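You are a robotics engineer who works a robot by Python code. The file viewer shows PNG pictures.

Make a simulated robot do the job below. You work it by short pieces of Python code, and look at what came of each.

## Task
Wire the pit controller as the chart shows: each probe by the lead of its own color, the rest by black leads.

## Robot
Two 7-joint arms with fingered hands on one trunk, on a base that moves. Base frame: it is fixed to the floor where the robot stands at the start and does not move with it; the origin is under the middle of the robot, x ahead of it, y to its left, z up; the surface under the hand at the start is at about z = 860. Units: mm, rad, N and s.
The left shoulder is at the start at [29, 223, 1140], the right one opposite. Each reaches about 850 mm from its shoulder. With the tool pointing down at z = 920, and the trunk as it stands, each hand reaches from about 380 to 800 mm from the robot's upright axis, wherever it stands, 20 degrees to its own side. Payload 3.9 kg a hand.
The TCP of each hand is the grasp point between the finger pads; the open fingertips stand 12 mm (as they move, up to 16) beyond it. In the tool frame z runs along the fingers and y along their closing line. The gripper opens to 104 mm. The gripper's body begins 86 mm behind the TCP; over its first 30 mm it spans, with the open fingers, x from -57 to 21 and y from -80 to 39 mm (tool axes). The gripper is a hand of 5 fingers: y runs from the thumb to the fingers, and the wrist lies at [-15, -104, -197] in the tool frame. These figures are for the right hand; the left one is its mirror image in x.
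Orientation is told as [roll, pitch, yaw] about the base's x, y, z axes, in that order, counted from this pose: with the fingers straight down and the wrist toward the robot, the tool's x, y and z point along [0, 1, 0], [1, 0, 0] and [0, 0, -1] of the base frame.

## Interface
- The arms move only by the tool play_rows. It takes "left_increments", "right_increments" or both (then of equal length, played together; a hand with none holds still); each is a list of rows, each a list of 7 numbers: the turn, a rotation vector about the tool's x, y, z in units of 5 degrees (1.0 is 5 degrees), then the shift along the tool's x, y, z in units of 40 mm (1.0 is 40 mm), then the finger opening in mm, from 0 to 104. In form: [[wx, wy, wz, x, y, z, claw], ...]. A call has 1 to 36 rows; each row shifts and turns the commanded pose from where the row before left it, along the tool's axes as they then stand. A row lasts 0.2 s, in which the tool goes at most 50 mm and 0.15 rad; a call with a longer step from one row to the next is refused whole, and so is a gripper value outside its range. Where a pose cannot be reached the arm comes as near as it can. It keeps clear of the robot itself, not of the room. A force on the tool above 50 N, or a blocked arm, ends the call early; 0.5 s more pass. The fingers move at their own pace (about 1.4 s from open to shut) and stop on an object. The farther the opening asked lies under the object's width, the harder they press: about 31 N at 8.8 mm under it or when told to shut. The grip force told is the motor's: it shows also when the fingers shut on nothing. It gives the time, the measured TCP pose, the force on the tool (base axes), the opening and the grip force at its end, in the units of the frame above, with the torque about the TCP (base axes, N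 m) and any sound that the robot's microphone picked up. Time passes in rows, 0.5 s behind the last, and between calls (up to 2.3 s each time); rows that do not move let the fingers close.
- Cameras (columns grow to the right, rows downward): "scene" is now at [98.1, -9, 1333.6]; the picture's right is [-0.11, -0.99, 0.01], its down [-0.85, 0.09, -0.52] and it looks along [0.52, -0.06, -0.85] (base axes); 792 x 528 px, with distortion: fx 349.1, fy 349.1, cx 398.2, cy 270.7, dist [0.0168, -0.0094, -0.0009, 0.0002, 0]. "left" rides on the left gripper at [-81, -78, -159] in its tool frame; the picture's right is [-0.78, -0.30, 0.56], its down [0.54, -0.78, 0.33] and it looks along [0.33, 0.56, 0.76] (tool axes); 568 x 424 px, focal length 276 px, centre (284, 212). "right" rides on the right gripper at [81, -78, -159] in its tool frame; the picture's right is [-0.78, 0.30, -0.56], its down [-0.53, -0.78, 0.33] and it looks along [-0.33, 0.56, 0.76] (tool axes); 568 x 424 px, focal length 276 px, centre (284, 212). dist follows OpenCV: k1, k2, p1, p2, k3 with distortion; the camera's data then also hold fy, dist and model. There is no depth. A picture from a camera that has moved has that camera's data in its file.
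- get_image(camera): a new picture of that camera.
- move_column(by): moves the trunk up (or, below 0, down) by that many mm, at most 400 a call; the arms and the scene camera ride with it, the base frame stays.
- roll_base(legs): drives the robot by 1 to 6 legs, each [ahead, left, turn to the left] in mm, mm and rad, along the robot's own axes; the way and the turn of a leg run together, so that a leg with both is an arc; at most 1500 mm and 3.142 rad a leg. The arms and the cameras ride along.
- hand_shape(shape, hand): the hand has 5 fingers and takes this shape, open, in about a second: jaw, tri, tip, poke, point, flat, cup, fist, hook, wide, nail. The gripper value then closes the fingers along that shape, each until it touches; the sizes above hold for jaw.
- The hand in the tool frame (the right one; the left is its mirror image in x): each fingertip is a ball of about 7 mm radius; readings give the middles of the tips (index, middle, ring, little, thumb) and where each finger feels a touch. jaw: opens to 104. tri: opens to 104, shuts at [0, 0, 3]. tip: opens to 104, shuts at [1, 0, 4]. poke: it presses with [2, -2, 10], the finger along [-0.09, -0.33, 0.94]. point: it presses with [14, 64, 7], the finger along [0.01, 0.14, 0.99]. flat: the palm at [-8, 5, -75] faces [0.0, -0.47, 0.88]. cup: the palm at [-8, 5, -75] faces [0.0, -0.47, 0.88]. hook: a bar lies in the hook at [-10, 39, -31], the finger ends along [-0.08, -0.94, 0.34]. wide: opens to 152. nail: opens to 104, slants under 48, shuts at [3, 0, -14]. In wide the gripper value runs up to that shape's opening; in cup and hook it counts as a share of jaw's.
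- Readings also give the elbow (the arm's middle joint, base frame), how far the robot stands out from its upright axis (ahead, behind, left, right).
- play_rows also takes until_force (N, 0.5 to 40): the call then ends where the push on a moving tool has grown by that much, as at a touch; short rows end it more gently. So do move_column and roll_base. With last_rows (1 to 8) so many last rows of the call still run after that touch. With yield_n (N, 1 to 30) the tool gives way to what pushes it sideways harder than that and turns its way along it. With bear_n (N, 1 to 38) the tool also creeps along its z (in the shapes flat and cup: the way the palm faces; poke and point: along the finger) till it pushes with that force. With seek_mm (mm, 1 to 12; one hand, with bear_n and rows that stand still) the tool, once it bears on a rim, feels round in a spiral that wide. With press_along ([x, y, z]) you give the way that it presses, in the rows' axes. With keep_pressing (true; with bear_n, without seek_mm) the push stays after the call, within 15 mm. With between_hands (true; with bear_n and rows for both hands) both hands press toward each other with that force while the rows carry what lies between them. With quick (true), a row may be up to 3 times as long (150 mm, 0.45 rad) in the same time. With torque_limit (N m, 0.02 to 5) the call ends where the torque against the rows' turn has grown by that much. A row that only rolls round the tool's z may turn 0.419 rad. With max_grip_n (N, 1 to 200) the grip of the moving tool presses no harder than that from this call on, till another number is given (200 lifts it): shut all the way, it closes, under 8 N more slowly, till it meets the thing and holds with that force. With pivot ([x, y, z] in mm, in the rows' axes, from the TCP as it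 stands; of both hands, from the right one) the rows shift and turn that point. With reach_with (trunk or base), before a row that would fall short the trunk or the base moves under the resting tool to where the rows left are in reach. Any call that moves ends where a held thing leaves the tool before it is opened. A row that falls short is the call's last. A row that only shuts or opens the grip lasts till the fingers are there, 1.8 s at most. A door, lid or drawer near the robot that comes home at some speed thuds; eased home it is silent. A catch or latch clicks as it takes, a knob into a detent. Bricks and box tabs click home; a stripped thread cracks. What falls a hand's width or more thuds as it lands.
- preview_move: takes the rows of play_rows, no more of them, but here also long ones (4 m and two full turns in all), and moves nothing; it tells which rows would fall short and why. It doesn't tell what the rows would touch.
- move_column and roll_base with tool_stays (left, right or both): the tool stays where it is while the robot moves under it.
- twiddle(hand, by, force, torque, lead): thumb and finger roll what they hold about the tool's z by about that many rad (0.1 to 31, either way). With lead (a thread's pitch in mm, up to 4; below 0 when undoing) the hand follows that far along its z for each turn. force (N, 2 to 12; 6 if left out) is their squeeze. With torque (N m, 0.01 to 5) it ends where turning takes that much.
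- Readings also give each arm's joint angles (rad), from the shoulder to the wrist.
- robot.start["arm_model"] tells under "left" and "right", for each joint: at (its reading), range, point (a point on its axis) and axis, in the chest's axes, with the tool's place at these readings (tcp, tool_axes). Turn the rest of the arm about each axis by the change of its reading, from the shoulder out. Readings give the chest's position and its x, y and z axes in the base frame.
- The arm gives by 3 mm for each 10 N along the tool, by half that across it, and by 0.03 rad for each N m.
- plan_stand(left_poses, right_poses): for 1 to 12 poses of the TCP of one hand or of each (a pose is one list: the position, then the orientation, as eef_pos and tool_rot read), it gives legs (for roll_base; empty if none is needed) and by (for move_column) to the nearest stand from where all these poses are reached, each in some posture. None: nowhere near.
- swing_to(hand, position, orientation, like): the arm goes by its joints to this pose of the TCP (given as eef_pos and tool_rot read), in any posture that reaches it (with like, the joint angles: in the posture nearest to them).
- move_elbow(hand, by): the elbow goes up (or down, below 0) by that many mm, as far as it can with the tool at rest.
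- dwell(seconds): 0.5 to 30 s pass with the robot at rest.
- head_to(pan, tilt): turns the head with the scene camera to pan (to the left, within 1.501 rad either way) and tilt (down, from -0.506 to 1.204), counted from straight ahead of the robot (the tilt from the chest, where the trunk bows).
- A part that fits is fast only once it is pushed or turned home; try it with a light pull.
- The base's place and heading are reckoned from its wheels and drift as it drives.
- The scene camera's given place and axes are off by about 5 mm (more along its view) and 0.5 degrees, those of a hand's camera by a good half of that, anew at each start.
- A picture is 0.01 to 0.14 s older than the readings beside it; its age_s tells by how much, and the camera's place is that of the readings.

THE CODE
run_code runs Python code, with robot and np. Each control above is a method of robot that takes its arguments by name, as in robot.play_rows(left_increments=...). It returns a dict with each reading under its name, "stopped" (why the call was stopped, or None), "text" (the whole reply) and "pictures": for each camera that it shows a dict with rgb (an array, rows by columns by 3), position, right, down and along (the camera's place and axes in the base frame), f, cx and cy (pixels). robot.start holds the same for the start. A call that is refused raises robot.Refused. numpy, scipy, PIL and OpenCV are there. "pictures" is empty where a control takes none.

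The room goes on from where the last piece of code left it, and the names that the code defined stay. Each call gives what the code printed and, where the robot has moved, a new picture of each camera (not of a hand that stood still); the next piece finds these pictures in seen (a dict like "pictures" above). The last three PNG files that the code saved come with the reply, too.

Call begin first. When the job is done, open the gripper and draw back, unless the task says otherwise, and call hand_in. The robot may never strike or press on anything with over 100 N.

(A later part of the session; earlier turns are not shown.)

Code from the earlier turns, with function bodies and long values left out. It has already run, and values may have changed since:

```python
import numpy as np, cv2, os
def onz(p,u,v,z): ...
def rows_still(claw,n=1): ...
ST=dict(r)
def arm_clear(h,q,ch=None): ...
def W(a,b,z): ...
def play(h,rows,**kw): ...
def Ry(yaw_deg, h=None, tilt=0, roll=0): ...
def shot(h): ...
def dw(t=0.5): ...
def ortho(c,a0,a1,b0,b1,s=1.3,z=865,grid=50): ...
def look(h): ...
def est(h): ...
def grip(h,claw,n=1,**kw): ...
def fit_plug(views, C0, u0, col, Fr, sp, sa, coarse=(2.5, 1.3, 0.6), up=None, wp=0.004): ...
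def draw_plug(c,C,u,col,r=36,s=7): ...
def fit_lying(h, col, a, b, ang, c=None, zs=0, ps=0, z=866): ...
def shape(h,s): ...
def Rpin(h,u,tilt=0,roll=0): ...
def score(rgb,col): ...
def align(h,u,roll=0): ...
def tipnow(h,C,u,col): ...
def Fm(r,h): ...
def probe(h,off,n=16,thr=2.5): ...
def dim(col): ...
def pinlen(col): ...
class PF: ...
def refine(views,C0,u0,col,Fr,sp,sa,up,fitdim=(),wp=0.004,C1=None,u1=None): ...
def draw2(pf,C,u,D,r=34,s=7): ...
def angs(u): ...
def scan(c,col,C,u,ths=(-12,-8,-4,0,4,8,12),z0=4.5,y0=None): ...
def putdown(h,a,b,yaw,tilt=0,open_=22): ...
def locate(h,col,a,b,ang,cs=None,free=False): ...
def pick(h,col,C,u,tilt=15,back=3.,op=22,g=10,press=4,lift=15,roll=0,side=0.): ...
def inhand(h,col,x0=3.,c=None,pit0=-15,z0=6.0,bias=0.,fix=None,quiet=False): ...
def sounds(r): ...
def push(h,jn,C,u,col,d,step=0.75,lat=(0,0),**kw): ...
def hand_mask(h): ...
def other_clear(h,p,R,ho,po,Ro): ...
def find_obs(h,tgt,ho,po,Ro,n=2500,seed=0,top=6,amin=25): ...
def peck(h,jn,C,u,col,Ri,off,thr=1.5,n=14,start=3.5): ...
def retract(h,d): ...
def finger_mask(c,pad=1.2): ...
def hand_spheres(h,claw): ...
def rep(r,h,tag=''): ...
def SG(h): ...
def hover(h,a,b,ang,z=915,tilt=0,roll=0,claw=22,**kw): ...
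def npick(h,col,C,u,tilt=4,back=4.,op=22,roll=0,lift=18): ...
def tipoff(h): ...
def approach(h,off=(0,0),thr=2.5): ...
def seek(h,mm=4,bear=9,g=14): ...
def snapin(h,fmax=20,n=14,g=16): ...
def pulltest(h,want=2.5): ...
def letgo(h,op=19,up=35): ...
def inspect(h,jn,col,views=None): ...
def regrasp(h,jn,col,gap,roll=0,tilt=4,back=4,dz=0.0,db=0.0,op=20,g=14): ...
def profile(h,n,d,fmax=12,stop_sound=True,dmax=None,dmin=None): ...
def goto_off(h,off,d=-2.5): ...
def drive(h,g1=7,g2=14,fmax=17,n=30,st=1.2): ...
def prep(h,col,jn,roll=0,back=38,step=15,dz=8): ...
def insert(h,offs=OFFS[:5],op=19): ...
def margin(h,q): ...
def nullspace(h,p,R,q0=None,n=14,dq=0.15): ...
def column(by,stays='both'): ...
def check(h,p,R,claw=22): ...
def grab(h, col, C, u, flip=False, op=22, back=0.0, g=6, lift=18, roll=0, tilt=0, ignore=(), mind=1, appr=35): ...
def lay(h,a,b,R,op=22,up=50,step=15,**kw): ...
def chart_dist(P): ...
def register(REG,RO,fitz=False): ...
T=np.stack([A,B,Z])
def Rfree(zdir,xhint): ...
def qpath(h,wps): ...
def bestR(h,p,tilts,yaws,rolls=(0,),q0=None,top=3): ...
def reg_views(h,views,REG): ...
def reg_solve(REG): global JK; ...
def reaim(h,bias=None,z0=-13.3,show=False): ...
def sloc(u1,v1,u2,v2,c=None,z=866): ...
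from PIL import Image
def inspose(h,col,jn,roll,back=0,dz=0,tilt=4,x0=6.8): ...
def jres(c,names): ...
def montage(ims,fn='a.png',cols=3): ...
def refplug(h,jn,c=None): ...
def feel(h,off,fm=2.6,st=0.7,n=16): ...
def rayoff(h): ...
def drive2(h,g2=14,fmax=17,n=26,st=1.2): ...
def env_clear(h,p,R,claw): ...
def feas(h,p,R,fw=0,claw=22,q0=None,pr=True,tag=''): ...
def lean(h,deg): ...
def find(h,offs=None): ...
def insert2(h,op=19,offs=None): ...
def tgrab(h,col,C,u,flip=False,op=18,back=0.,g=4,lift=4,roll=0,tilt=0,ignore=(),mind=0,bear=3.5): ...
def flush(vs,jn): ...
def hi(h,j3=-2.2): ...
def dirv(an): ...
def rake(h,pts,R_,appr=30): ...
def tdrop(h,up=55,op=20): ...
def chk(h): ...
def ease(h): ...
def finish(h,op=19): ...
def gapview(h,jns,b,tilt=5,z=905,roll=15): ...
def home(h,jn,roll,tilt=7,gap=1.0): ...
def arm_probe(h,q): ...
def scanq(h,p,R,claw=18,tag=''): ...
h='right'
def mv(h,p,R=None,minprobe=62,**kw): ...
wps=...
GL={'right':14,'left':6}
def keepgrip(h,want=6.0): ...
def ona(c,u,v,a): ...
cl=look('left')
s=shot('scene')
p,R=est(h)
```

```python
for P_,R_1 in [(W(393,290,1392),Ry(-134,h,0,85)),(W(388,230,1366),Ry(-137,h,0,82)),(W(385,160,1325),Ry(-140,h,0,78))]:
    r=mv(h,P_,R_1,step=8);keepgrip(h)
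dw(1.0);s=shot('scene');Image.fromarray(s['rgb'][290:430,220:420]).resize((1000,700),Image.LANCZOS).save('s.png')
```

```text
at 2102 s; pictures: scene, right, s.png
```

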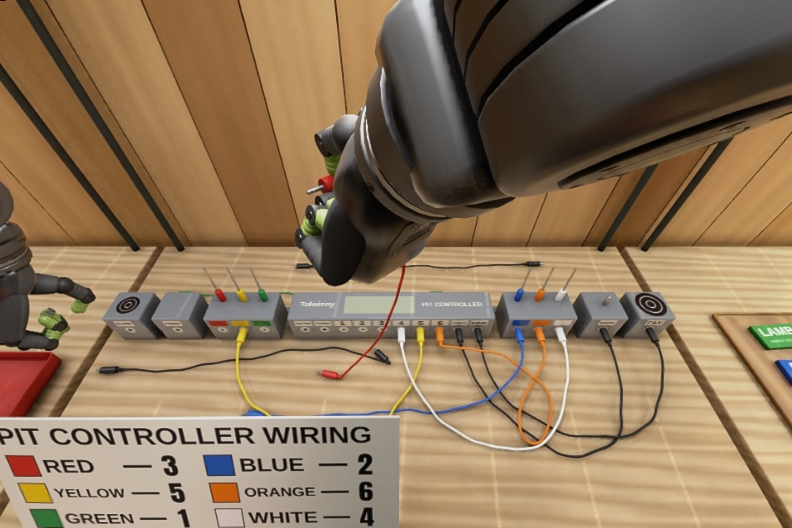

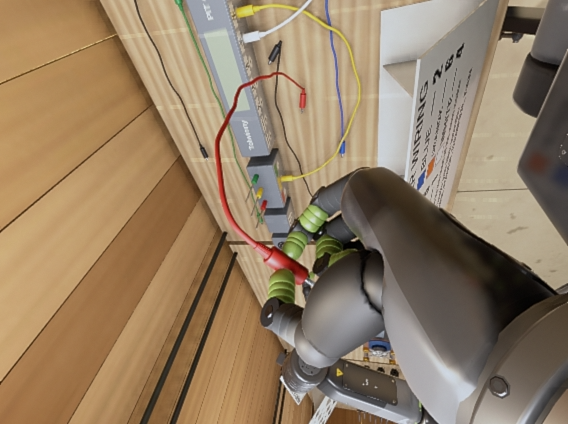

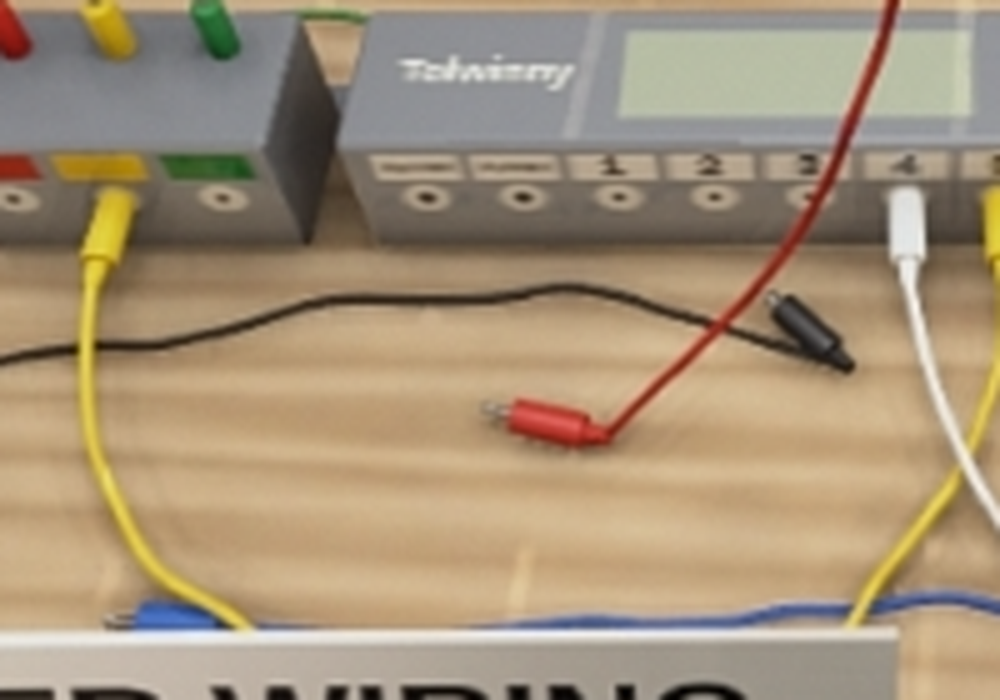

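```python
wps=[(W(385,60,1292),Ry(-145,h,0,70)),(W(385,-40,1235),Ry(-140,h,0,55)),(W(385,-130,1150),Ry(-125,h,0,40)),(W(385,-185,1075),Ry(-110,h,0,25))]
qpath(h,wps)
for P_,R_1 in wps: r=mv(h,P_,R_1,step=12);keepgrip(h)
rep(r,h,'wait')
h='left';grip(h,22,2,max_grip_n=6);mv(h,W(425,350,1020),Ry(160,h,0,15));hi(h);dw(0.5);c=look(h);Image.fromarray(ortho(c,330,530,100,400,3,863,20)).save('b.png')
```

```text
[ 385.   60. 1292.] [ 2.22  0.72 -1.37  2.42 -1.31  1.36  1.19] e 0.0 margin 0.10 arm 299 wrist [ 254.  -14. 1458.] elbow [ 292. -314. 1438.] {}
[ 385.  -40. 1235.] [ 2.08  1.04 -1.42  2.42 -1.16  1.51  0.73] e 0.0 margin 0.08 arm 305 wrist [ 297.  -94. 1434.] elbow [ 244. -385. 1370.] {}
[ 385. -130. 1150.] [ 1.91  1.27 -1.57  2.37 -1.27  1.67  0.15] e 0.0 margin 0.09 arm 320 wrist [ 346. -160. 1368.] elbow [ 196. -418. 1317.] {}
[ 385. -185. 1075.] [ 1.78  1.27 -1.72  2.31 -1.53  1.77 -0.2 ] e 0.0 margin 0.16 arm 322 wrist [ 375. -169. 1298.] elbow [ 202. -418. 1299.] {}
wait z 1075.7 w 7.2 g 6.4 F [-0.06 -0.13  0.3 ] touch [[2.6, 5.3, -14.0], [2.1, -7.5, -14.7]]
at 2122 s; pictures: scene, right, left, b.png
```

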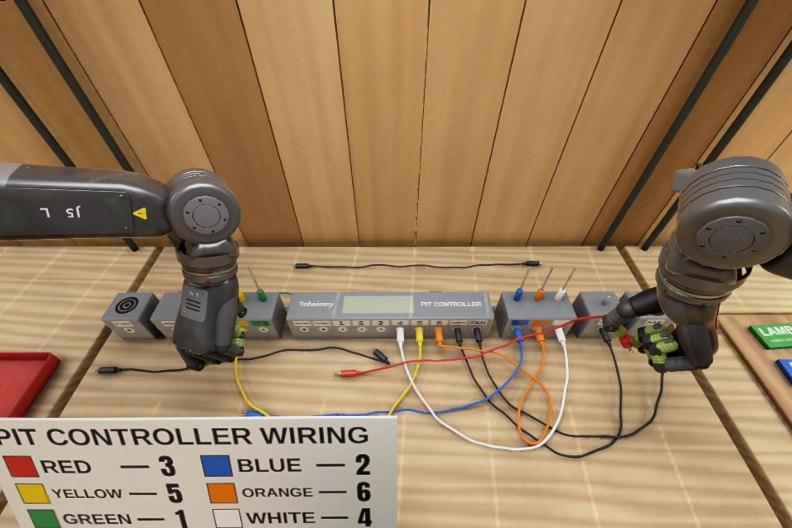

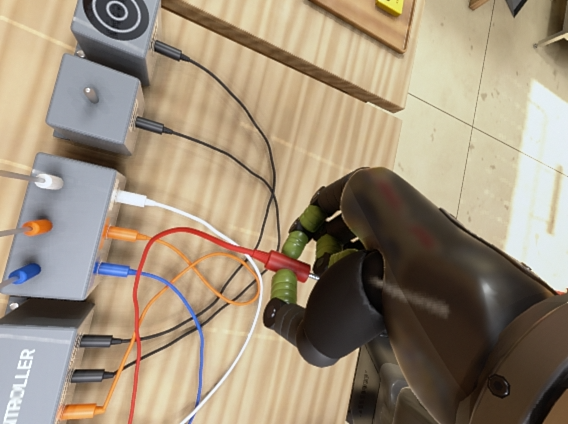

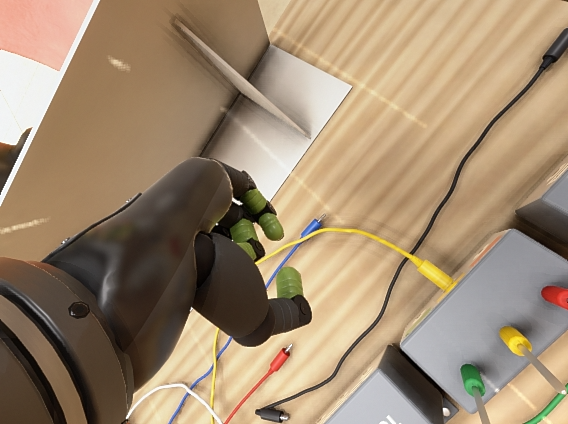

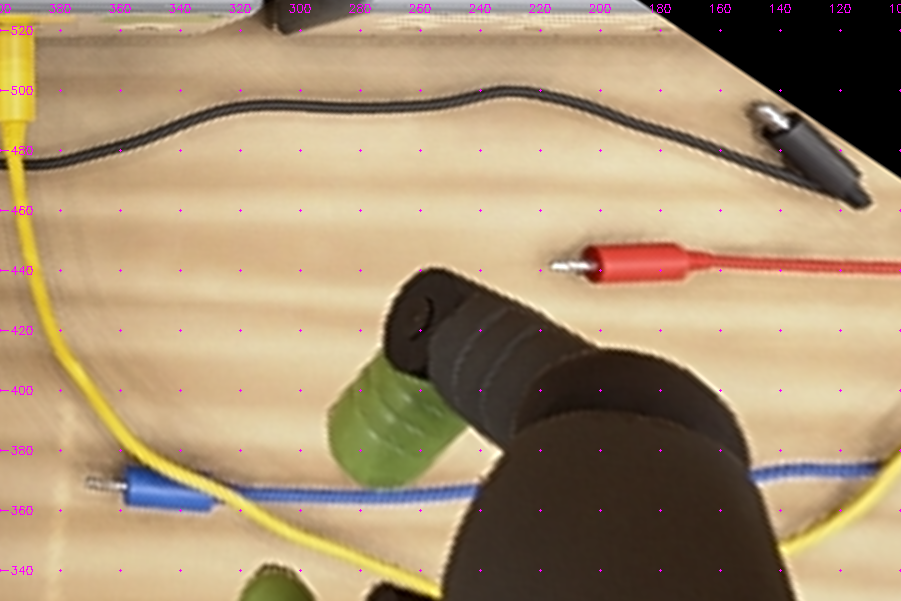

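```python
mv('right',W(360,-170,990),Ry(-110,'right',0,20),step=10)
mv(h,W(430,230,950),Ry(170,h,0,5));hi(h);dw(0.5);c=look(h);Image.fromarray(ortho(c,330,530,100,400,3,863,20)).save('b.png')
```

```text
at 2128 s; pictures: scene, right, left, b.png
```

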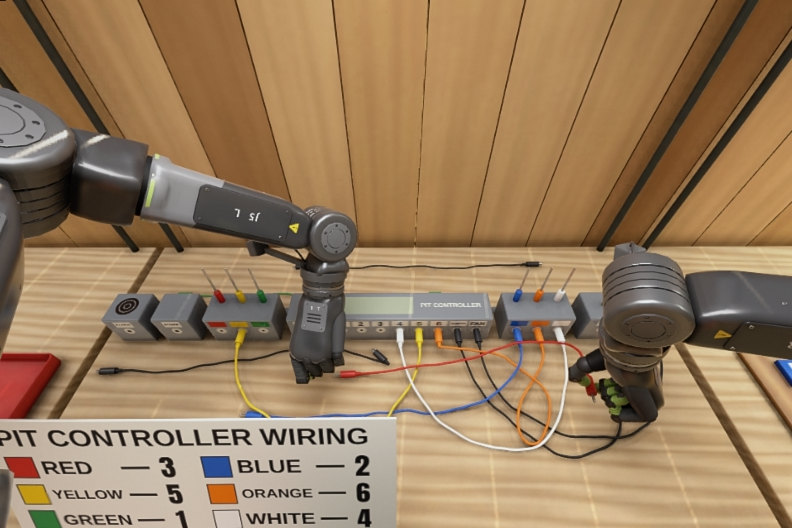

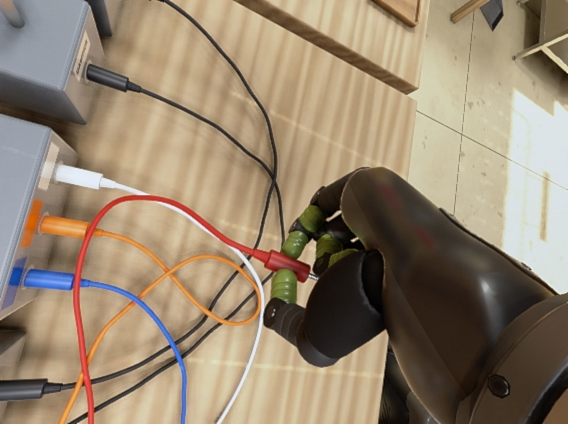

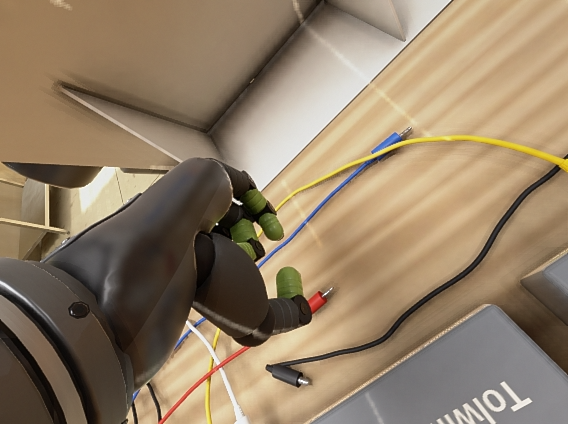

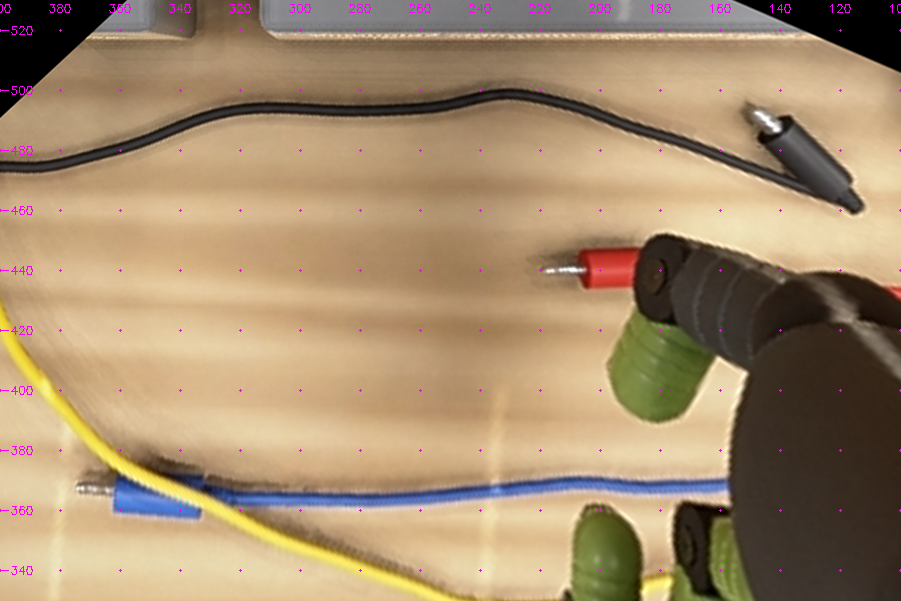

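```python
hover(h,440,193,92,z=918,mind=3);dw(0.5);c2=look(h)
C,u,ims=locate(h,'red',440,193,92)
ims+=npick(h,'red',C,u,tilt=7,op=20);GL['left']=6;keepgrip(h)
CL=look(h)
wps=[(W(435,190,925),Ry(170,h,7,5)),(W(445,155,935),Ry(120,h,7,18)),(W(450,135,915),Ry(92,h,7,23))]
for P_,R_1 in wps: mv(h,P_,R_1,step=15);hi(h,-2.25)
im=prep(h,'red','c3',roll=23,back=34);print(ST['left_joint angles'],tipoff(h),arm_clear(h,ST['left_joint angles']),ST['left_grasp_force']);im2=refplug(h,'c4');montage(ims+[im,im2]);lean(h,2);chk(h)
```

```text
plug [441.12 192.08 866.  ] ang 92.2 pitch 0.0 q 0.64
 refined [440.97 192.19 866.  ] ang 92.3 pitch 0.0 q 0.41
touch z 852.8 w 19.8 g 0.1 F [0.98 0.24 0.9 ] touch [[-1.8, 16.6, -6.9]] stopped in row 8 (left hand): the force on the tool changed  
shut z 852.0 w 10.2 g 5.7 F [-0.44 -0.07  2.36] touch [[-4.1, 7.7, -11.4], [-3.7, -7.2, -16.1]]  
lift z 870.1 w 6.9 g 5.9 F [-0.01 -0.19 -0.3 ] touch [[-2.6, 5.5, -13.9], [-3.6, -7.2, -15.6]]  
axis z in tool at pick -12.6
inhand C [ -7.27  -1.34 -12.74] yaw -3.8 pitch -5.6 (raw -5.6) tip [-34.58  -3.16 -10.05] scan [0.73 0.7  0.68 0.68 0.7  0.75 0.81]
flat raw pitch -8.3 (true -7.0)
inhand C [ -7.46  -1.79 -13.18] yaw -4.3 pitch -3.9 tip [-34.81  -3.86 -11.3 ] tries 2
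[1.63, 0.159, -2.171, 1.847, -1.768, 1.25, 0.199] [-34.79  -0.27  11.12] 129.23583711796783 6.0
c4 offset [ 1.42 -0.09  0.  ] view [-0.03 -0.12 -0.99] q 0.71 axis [ 1.    0.   -0.03]
{'table': 23, 'ctrl': 21, 'plugs': 4} q [ 1.58  0.15 -2.14  1.67 -1.67  1.25  0.09] err 0.0 margin 0.43 arm 148
{'table': 23, 'ctrl': 3, 'plugs': 4} q [ 1.58  0.15 -2.13  1.61 -1.65  1.25  0.03] err 0.0 margin 0.44 arm 147
at 2150 s; pictures: scene, left, a.png
```

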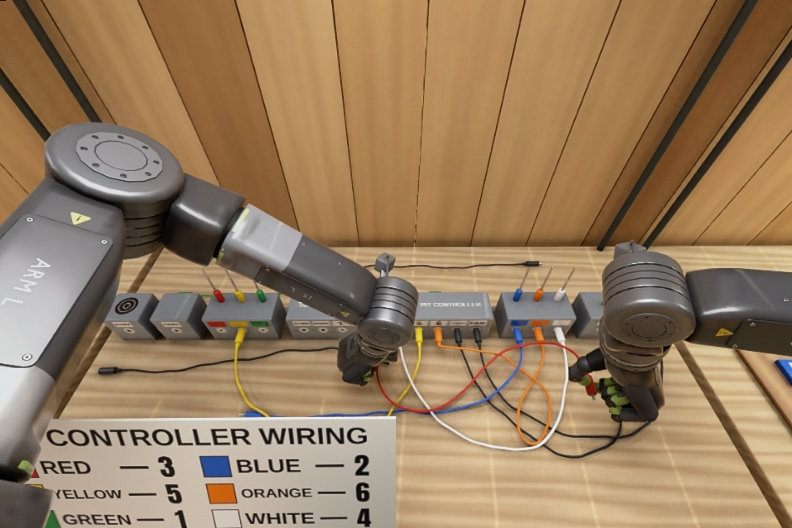

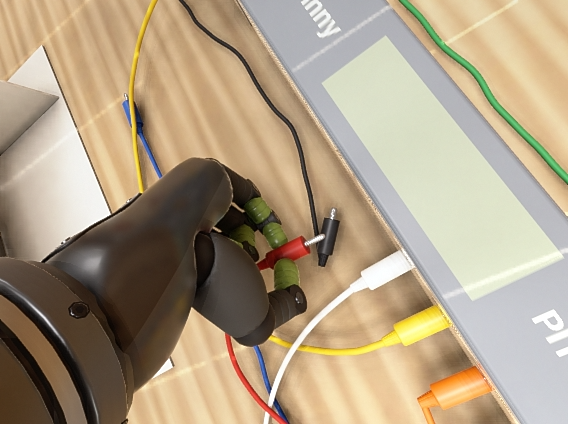

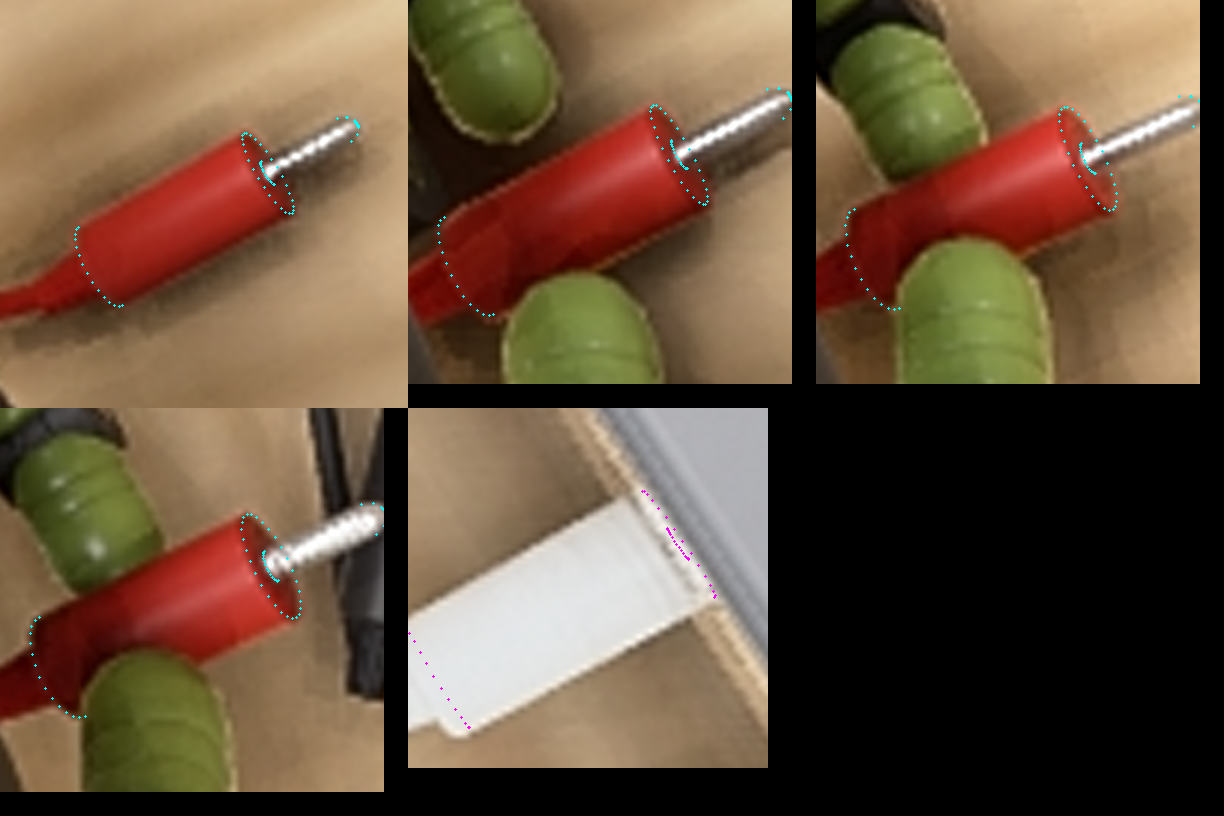

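```python
ok=insert2(h,offs=[(0.6,0),(2.4,0),(-1.2,0),(0.6,1.6),(0.6,-1.6)])
if ok:
    c,ims=gapview(h,['c3','c4','c5'],105,z=905);montage(ims)
```

```text
feel [-0.   1.6] at [0.6 1.1] -1.0:0.1 -1.0:0.1 -1.0:0.2 0.5:-0.4 1.4:-0.0 1.4:-0.0 1.9:1.1 2.4:1.6 3.5:2.2
snap 4.9:3.0 5.3:4.2 6.7:2.9 7.7:3.7 8.2:5.8(-0.1,1.1) 8.7:6.0(-1.1,0.7) 9.8:6.9 10.3:8.9(-0.0,1.2) 10.4:9.5(-0.7,1.1) 10.7:10.7(-0.5,1.1) 11.1:11.2 14.0:9.6(-1.2,0.6) | tip [13.96  0.86  2.71] F [-9.59 -1.25  0.61] w 5.9 6.0 ['heard: snap'] 
14.5:8.9(-1.2,0.4) 14.8:11.4(-0.9,0.2) 15.3:11.7(-0.4,0.1) 15.4:13.2(-1.3,1.9) | tip [15.36  0.29  1.68]
pull 15.2:-12.2 14.9:-9.2 14.3:-5.8 14.3:-4.1 13.9:-1.4 13.8:2.9 | tip [13.78  0.75  2.29] F [ 2.86 -2.53  1.29] 
SEATED c3 (array([13.78,  0.75,  2.29]), array([ 2.86, -2.53,  1.29]))
at 2192 s; pictures: scene, left, a.png
```

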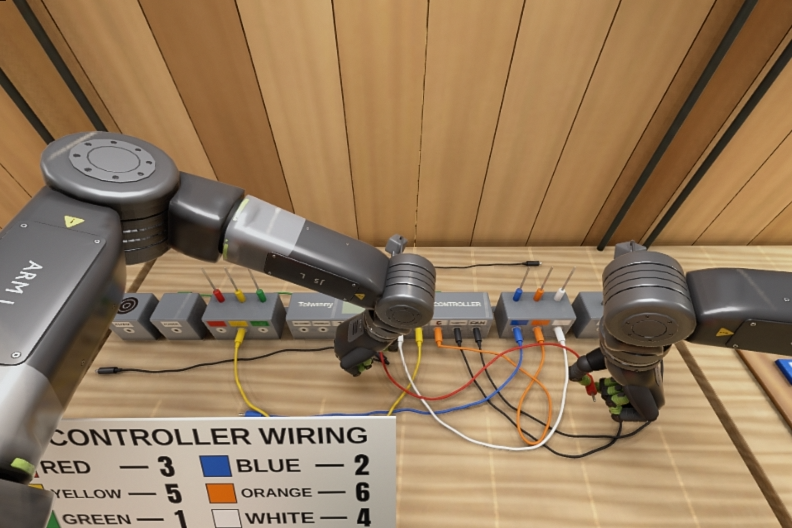

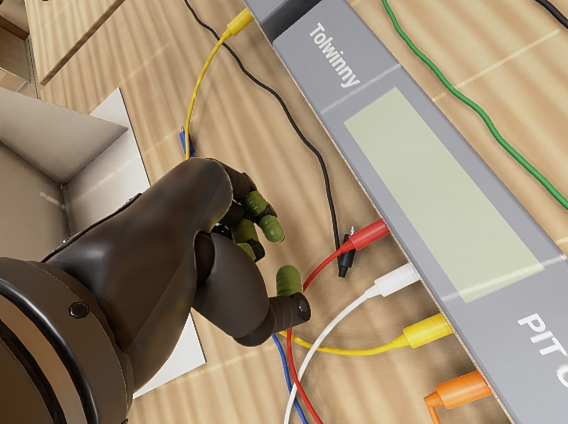

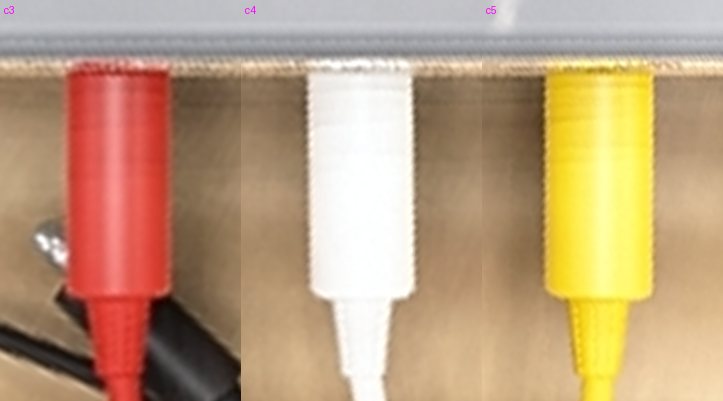

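```python
mv(h,W(440,300,1020),Ry(130,h,0,20));mv(h,W(440,560,1050),Ry(150,h,0,25))
h='right'
wps=[(W(370,-110,985),Ry(-165,h,0,10)),(W(395,60,950),Ry(-182,h,0,0)),(W(420,200,905),Ry(-180,h,-5,0))]
qpath(h,wps)
for P_,R_1 in wps: r=mv(h,P_,R_1,step=14);keepgrip(h)
rep(r,h,'over');dw(0.5);c=look(h);Image.fromarray(c['rgb'][170:340,200:370]).resize((680,680),Image.LANCZOS).save('a.png')
```

```text
[ 370. -110.  985.] [ 1.58  0.85 -1.85  2.09 -1.32  1.6   0.94] e 0.0 margin 0.18 arm 231 wrist [ 432.  -78. 1197.] elbow [ 318. -348. 1272.] {}
[395.  60. 950.] [ 1.42  0.33 -1.78  1.61 -1.1   1.51  1.23] e 0.0 margin 0.43 arm 189 wrist [ 500.   71. 1147.] elbow [ 402. -204. 1226.] {}
[420. 200. 905.] [ 1.3  -0.09 -1.76  1.09 -1.11  1.5   1.07] e 0.0 margin 0.31 arm 188 wrist [ 524.  198. 1103.] elbow [ 404.  -67. 1186.] {'plugs': 39}
over z 903.9 w 6.6 g 6.5 F [-0.02  0.95  0.1 ] touch [[3.0, 5.3, -13.1], [1.5, -6.0, -13.7]]
at 2207 s; pictures: scene, right, left, a.png
```

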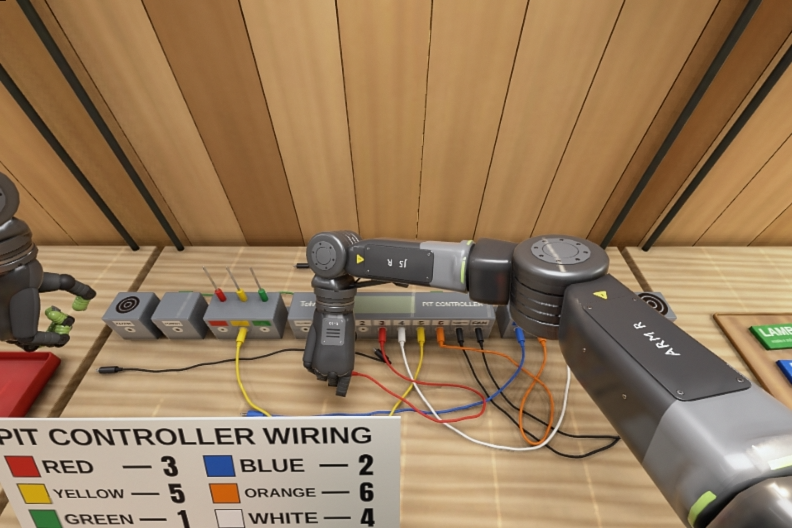

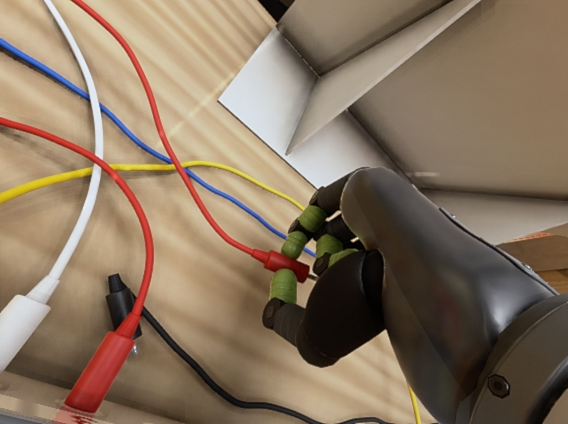

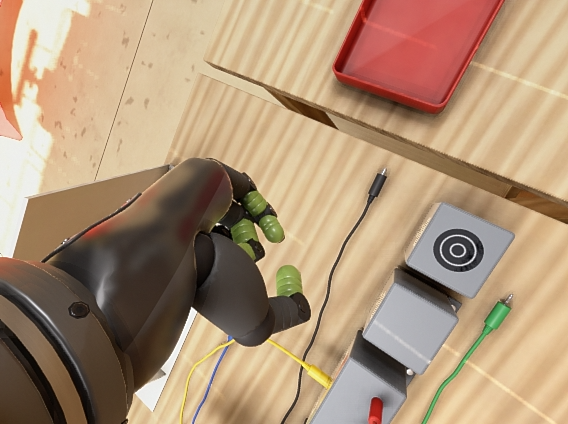

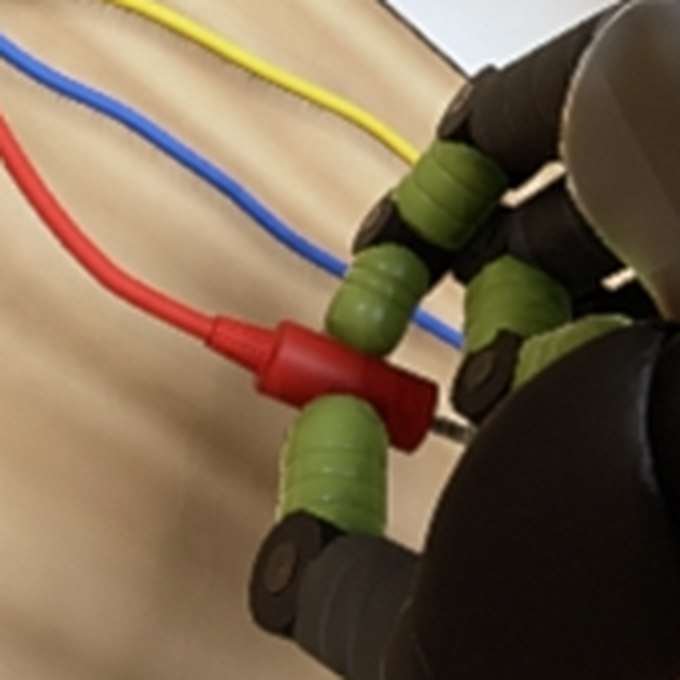

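```python
lay(h,426,212,Ry(-180,h,-6,0),up=60,mind=2);grip(h,22,1,max_grip_n=6);GL['right']=6
def parkR():
    h='right';p,R=est(h)
    if (T@p)[1]>50: mv(h,W(410,0,1000),Ry(-170,h,0,5))
    mv(h,W(400,-250,1020),Ry(-130,h,0,15));mv(h,W(376,-400,1030),Ry(-115,h,0,20))
def parkL():
    h='left';p,R=est(h);t=T@p
    if t[2]<990: mv(h,W(t[0],t[1],1000),R)
    if t[1]<300: mv(h,W(440,320,1020),Ry(135,h,0,20))
    mv(h,W(440,560,1050),Ry(150,h,0,25));hi(h)
parkR()
h='left';mv(h,W(425,330,1010),Ry(165,h,0,15));hover(h,426,214,85,z=925);hi(h);dw(0.5)
C,u,ims=locate(h,'red',426,214,85);c=look(h);Image.fromarray(ortho(c,330,530,60,330,4,863,20)).save('b.png')
```

```text
plug [424.06 205.8  866.  ] ang 62.8 pitch 0.0 q 0.59
 refined [424.12 206.35 866.  ] ang 63.3 pitch 0.0 q 0.31
at 2226 s; pictures: scene, right, left, b.png
```

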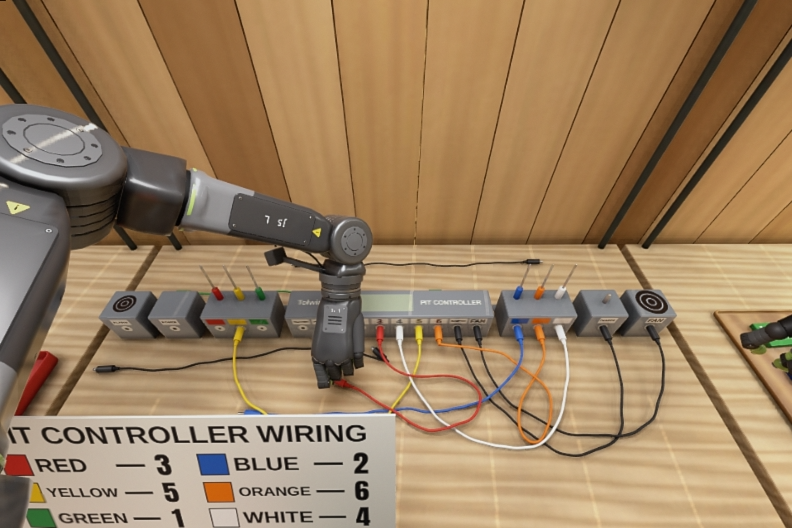

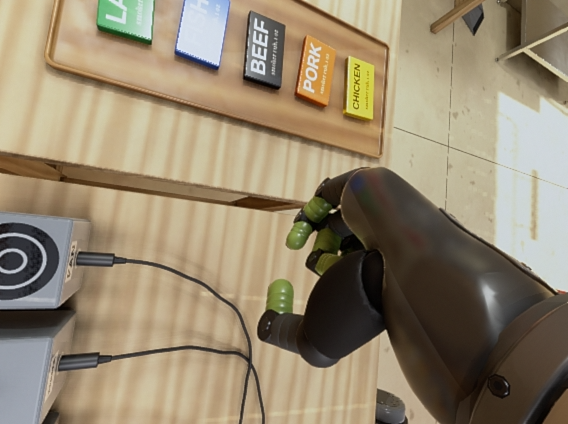

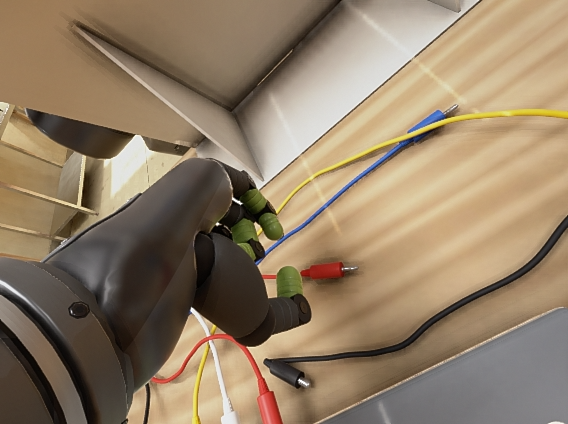

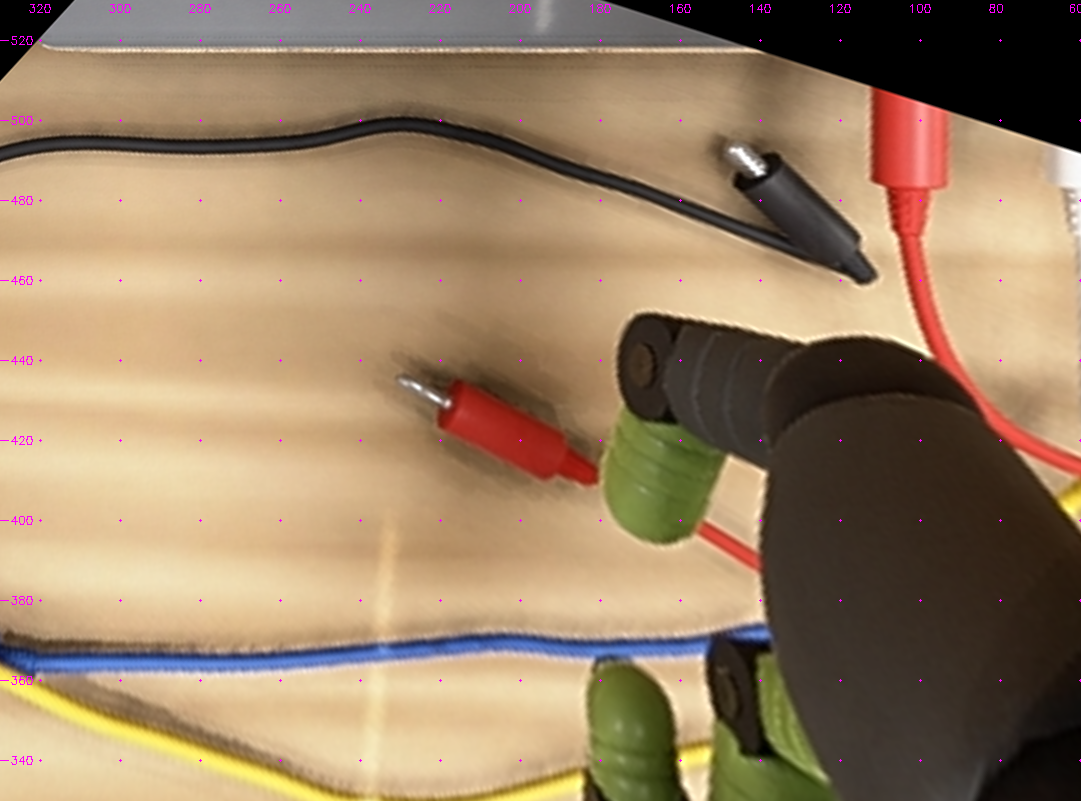

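```python
ims=npick(h,'red',C,u,tilt=7,op=22);GL['left']=6;keepgrip(h)
wps=[(W(415,215,930),Ry(160,h,7,5)),(W(385,330,950),Ry(160,h,7,12)),(W(400,440,950),Ry(135,h,7,20)),(W(448,440,925),Ry(94,h,7,23))]
qpath(h,wps)
for P_,R_1 in wps: mv(h,P_,R_1,step=15);hi(h,-2.3)
im=prep(h,'red','red',roll=23,back=32);print(ST['left_joint angles'],tipoff(h),arm_clear(h,ST['left_joint angles']),ST['left_grasp_force']);im2=refplug(h,'yellow');montage(ims+[im,im2]);lean(h,2);chk(h)
```

```text
touch z 853.2 w 22.2 g 0.1 F [-0.54  0.02  0.5 ] touch [] stopped in row 8 (left hand): the force on the tool changed  
shut z 853.7 w 10.8 g 6.3 F [-0.04 -0.14  2.56] touch [[-3.2, 6.4, -13.9], [-2.6, -7.0, -14.4]]  
lift z 869.8 w 7.5 g 6.2 F [0.35 0.22 0.18] touch [[-4.1, 5.2, -13.8], [-4.1, -6.4, -15.3]]  
axis z in tool at pick -12.6
inhand C [ -6.28  -0.5  -12.75] yaw -3.0 pitch -10.7 (raw -10.7) tip [-33.26  -1.92  -7.64] scan [0.73 0.71 0.69 0.68 0.69 0.71 0.75]
flat raw pitch -11.5 (true -7.0)
[415. 215. 930.] [ 1.58  0.32 -2.03  1.69 -1.2   1.52  0.97] e 0.0 margin 0.46 arm 123 wrist [ 483.  148. 1132.] elbow [ 415.  411. 1265.] {'table': 17, 'plugs': 38}
[385. 330. 950.] [ 1.71  0.72 -2.13  2.08 -1.4   1.46  0.96] e 0.0 margin 0.43 arm 119 wrist [ 428.  271. 1161.] elbow [ 355.  532. 1297.] {'chart': 18}
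[400. 440. 950.] [ 1.84  1.14 -2.28  2.21 -1.79  1.45  0.33] e 0.0 margin 0.28 arm 95 wrist [ 392.  389. 1168.] elbow [ 248.  620. 1300.] {'chart': 17}
[448. 440. 925.] [ 1.84  1.16 -2.36  2.11 -2.01  1.22 -0.41] e 0.0 margin 0.21 arm 99 wrist [ 407.  418. 1144.] elbow [ 244.  623. 1297.] {'chart': 19}
inhand C [ -6.82  -1.3  -12.8 ] yaw -3.3 pitch -7.7 tip [-34.03  -2.91  -9.12] tries 2
[1.658, 1.133, -2.246, 2.047, -2.086, 1.183, -0.456] [-32.06  -1.36   7.9 ] 87.15853506812748 5.8
yellow offset [ 1.69 -0.01  0.  ] view [-0.05 -0.13 -0.99] q 0.63 axis [ 1.    0.01 -0.03]
{'table': 24, 'boxL': 22, 'prL': 30, 'plugs': 5} q [ 1.62  1.05 -2.21  1.94 -2.03  1.16 -0.38] err 0.0 margin 0.35 arm 101
{'table': 24, 'boxL': 5, 'prL': 29, 'plugs': 5} q [ 1.62  1.01 -2.2   1.87 -2.    1.15 -0.41] err 0.0 margin 0.37 arm 111
at 2252 s; pictures: scene, left, a.png
```

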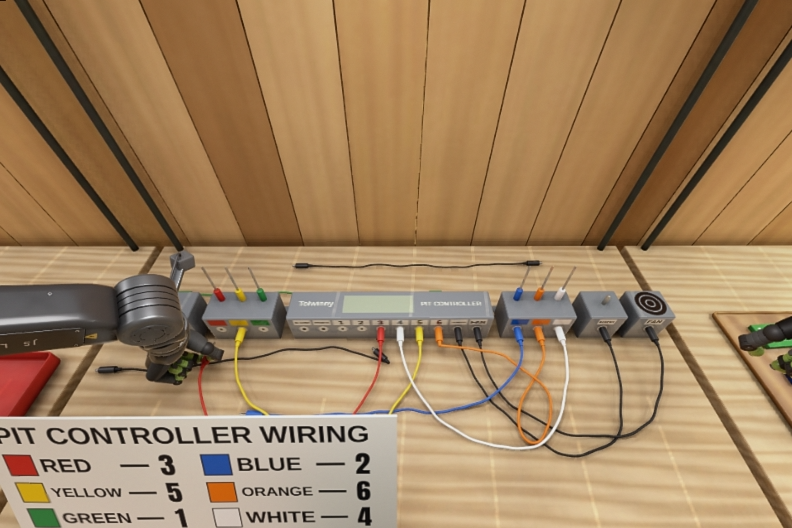

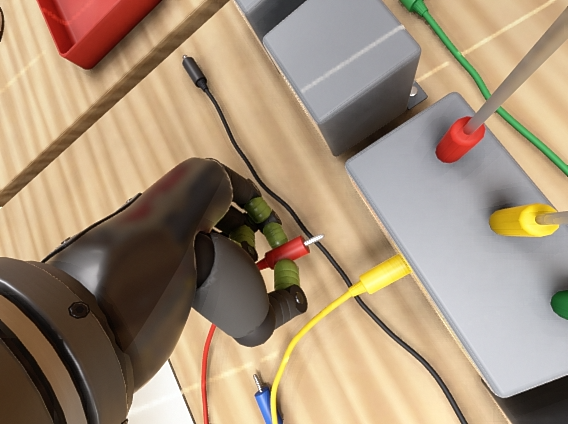

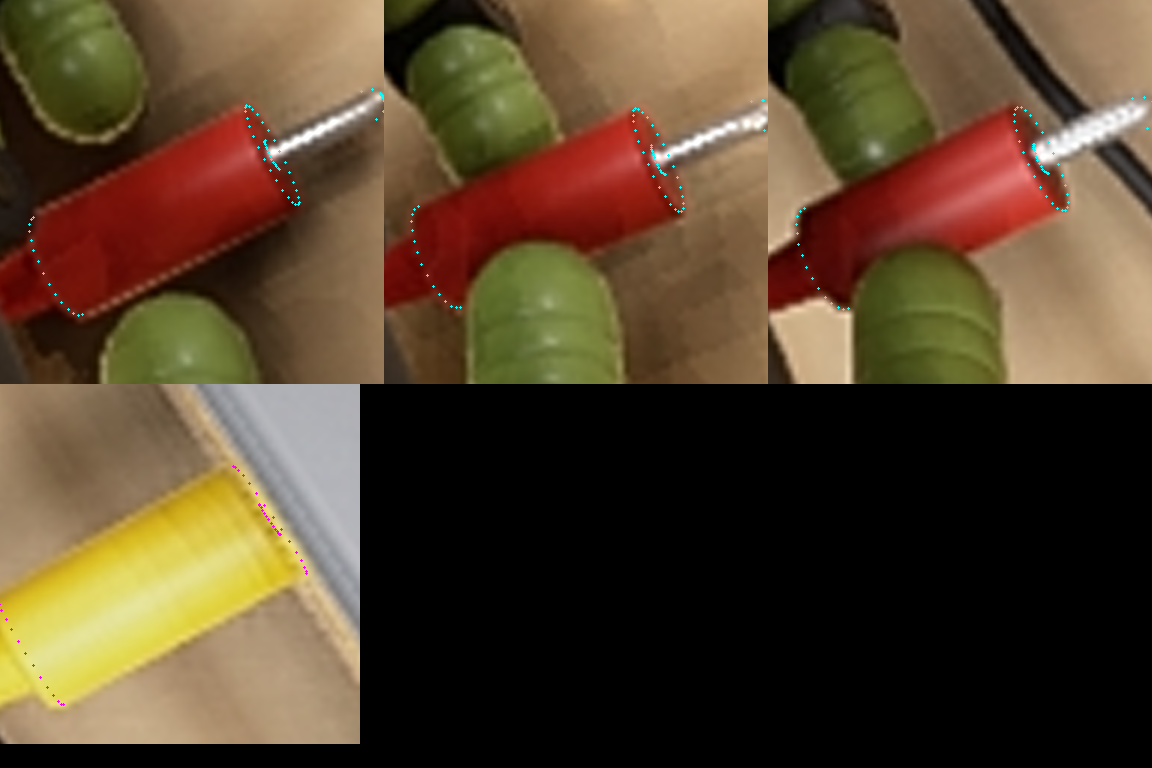

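```python
lean(h,-1);ok=insert2(h,offs=[(0.4,0),(2.2,0),(-1.4,0),(0.4,1.6),(0.4,-1.6)])
if ok:
    c,ims=gapview(h,['red','yellow'],420,z=925,roll=20);montage(ims)
    mv(h,W(410,300,985),Ry(150,h,0,5));hi(h);dw(0.5);c=look(h);Image.fromarray(ortho(c,250,530,30,480,2.5,863,20)).save('b.png')
```

```text
feel [-0.   1.4] at [0.3 1.6] -1.7:0.0 -1.0:0.1 -0.9:0.1 0.9:-0.3 1.7:-0.1 2.0:0.2 3.0:0.8 3.1:0.6 3.0:1.3 4.0:1.9
snap 4.8:2.9 4.9:3.7 5.3:4.3 7.6:3.6 8.3:5.6 9.0:5.9 8.9:7.1 9.6:8.5 9.9:9.7 10.3:10.4 10.7:10.7 13.7:9.6 | tip [13.74 -0.28  0.56] F [-9.6  -0.24 -0.14] w 5.5 6.2 ['heard: snap'] 
15.0:9.9(-1.0,-0.2) 15.3:11.4(-1.5,0.3) 15.0:13.1(-1.3,0.8) | tip [15.03  0.12  0.47]
pull 14.5:-10.3 14.8:-8.0 14.5:-5.9 14.3:-3.1 14.0:-2.1 13.0:2.5 | tip [12.97  0.08 -0.11] F [ 2.52  0.54 -0.01] 
SEATED red (array([12.97,  0.08, -0.11]), array([ 2.52,  0.54, -0.01]))
at 2298 s; pictures: scene, left, a.png, b.png
```

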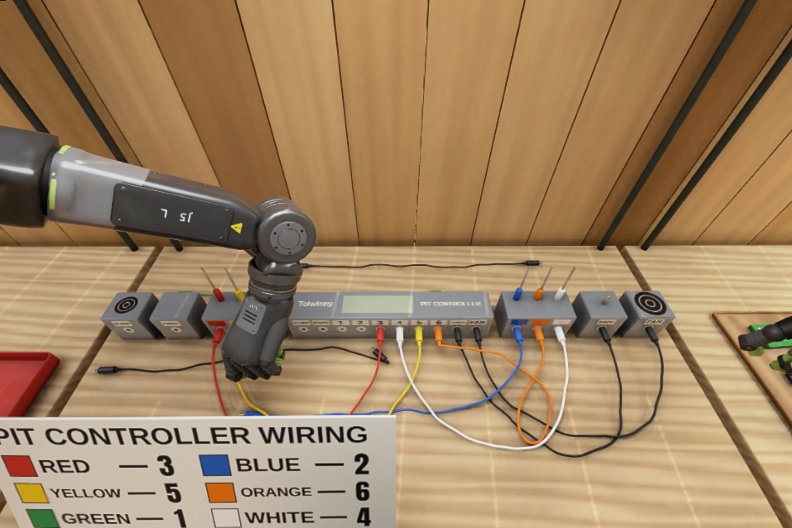

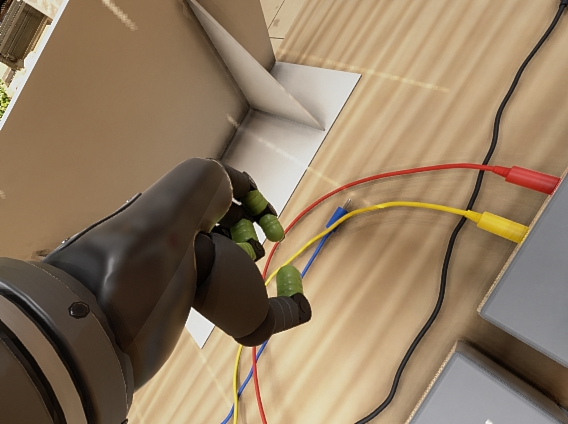

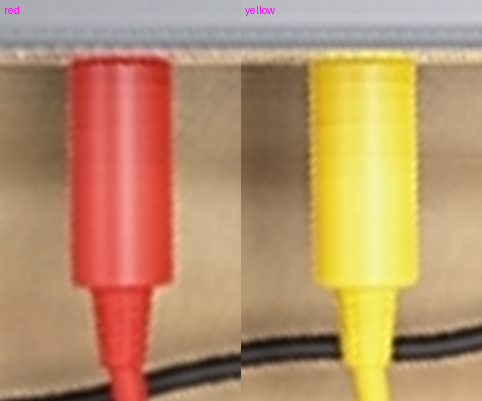

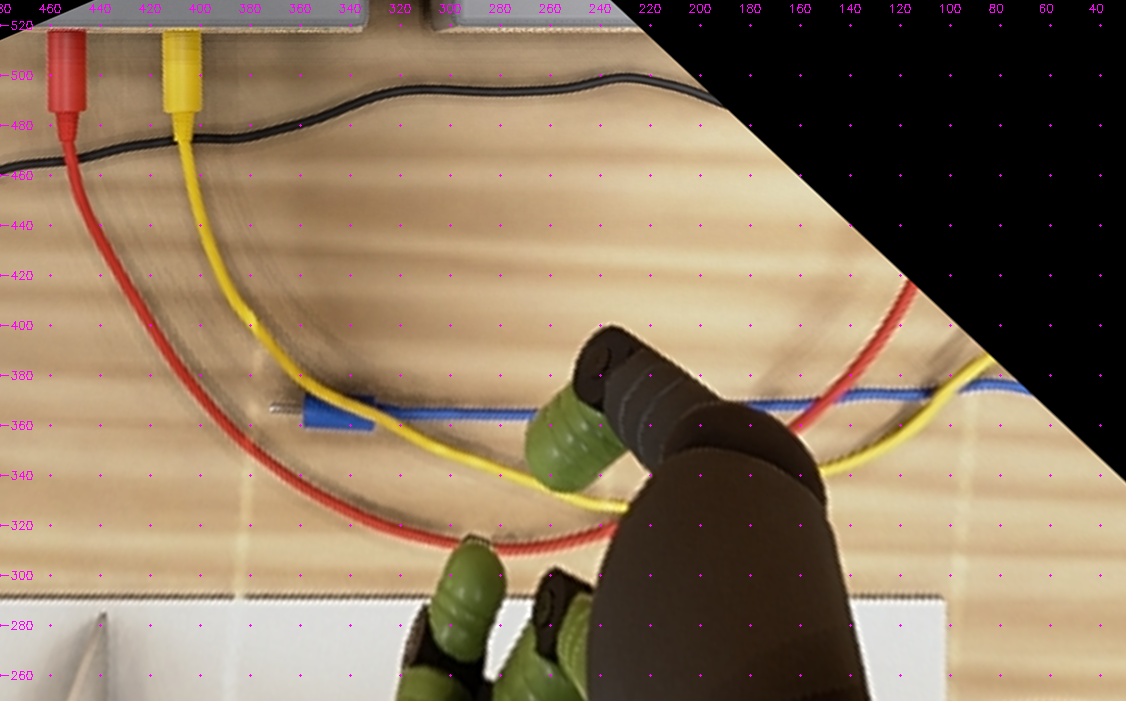

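```python
parkL()
h='right';mv(h,W(400,-150,1000),Ry(-150,h,0,5));shape(h,'tip');grip(h,0,2,max_grip_n=5);mv(h,W(385,-30,965),Ry(-170,h,0,0));dw(0.5);c=look(h)
s=shot('scene');montage([ortho(c,240,500,-200,140,3,863,20)],'a.png',1)
```

```text
at 2315 s; pictures: scene, right, left, a.png
```

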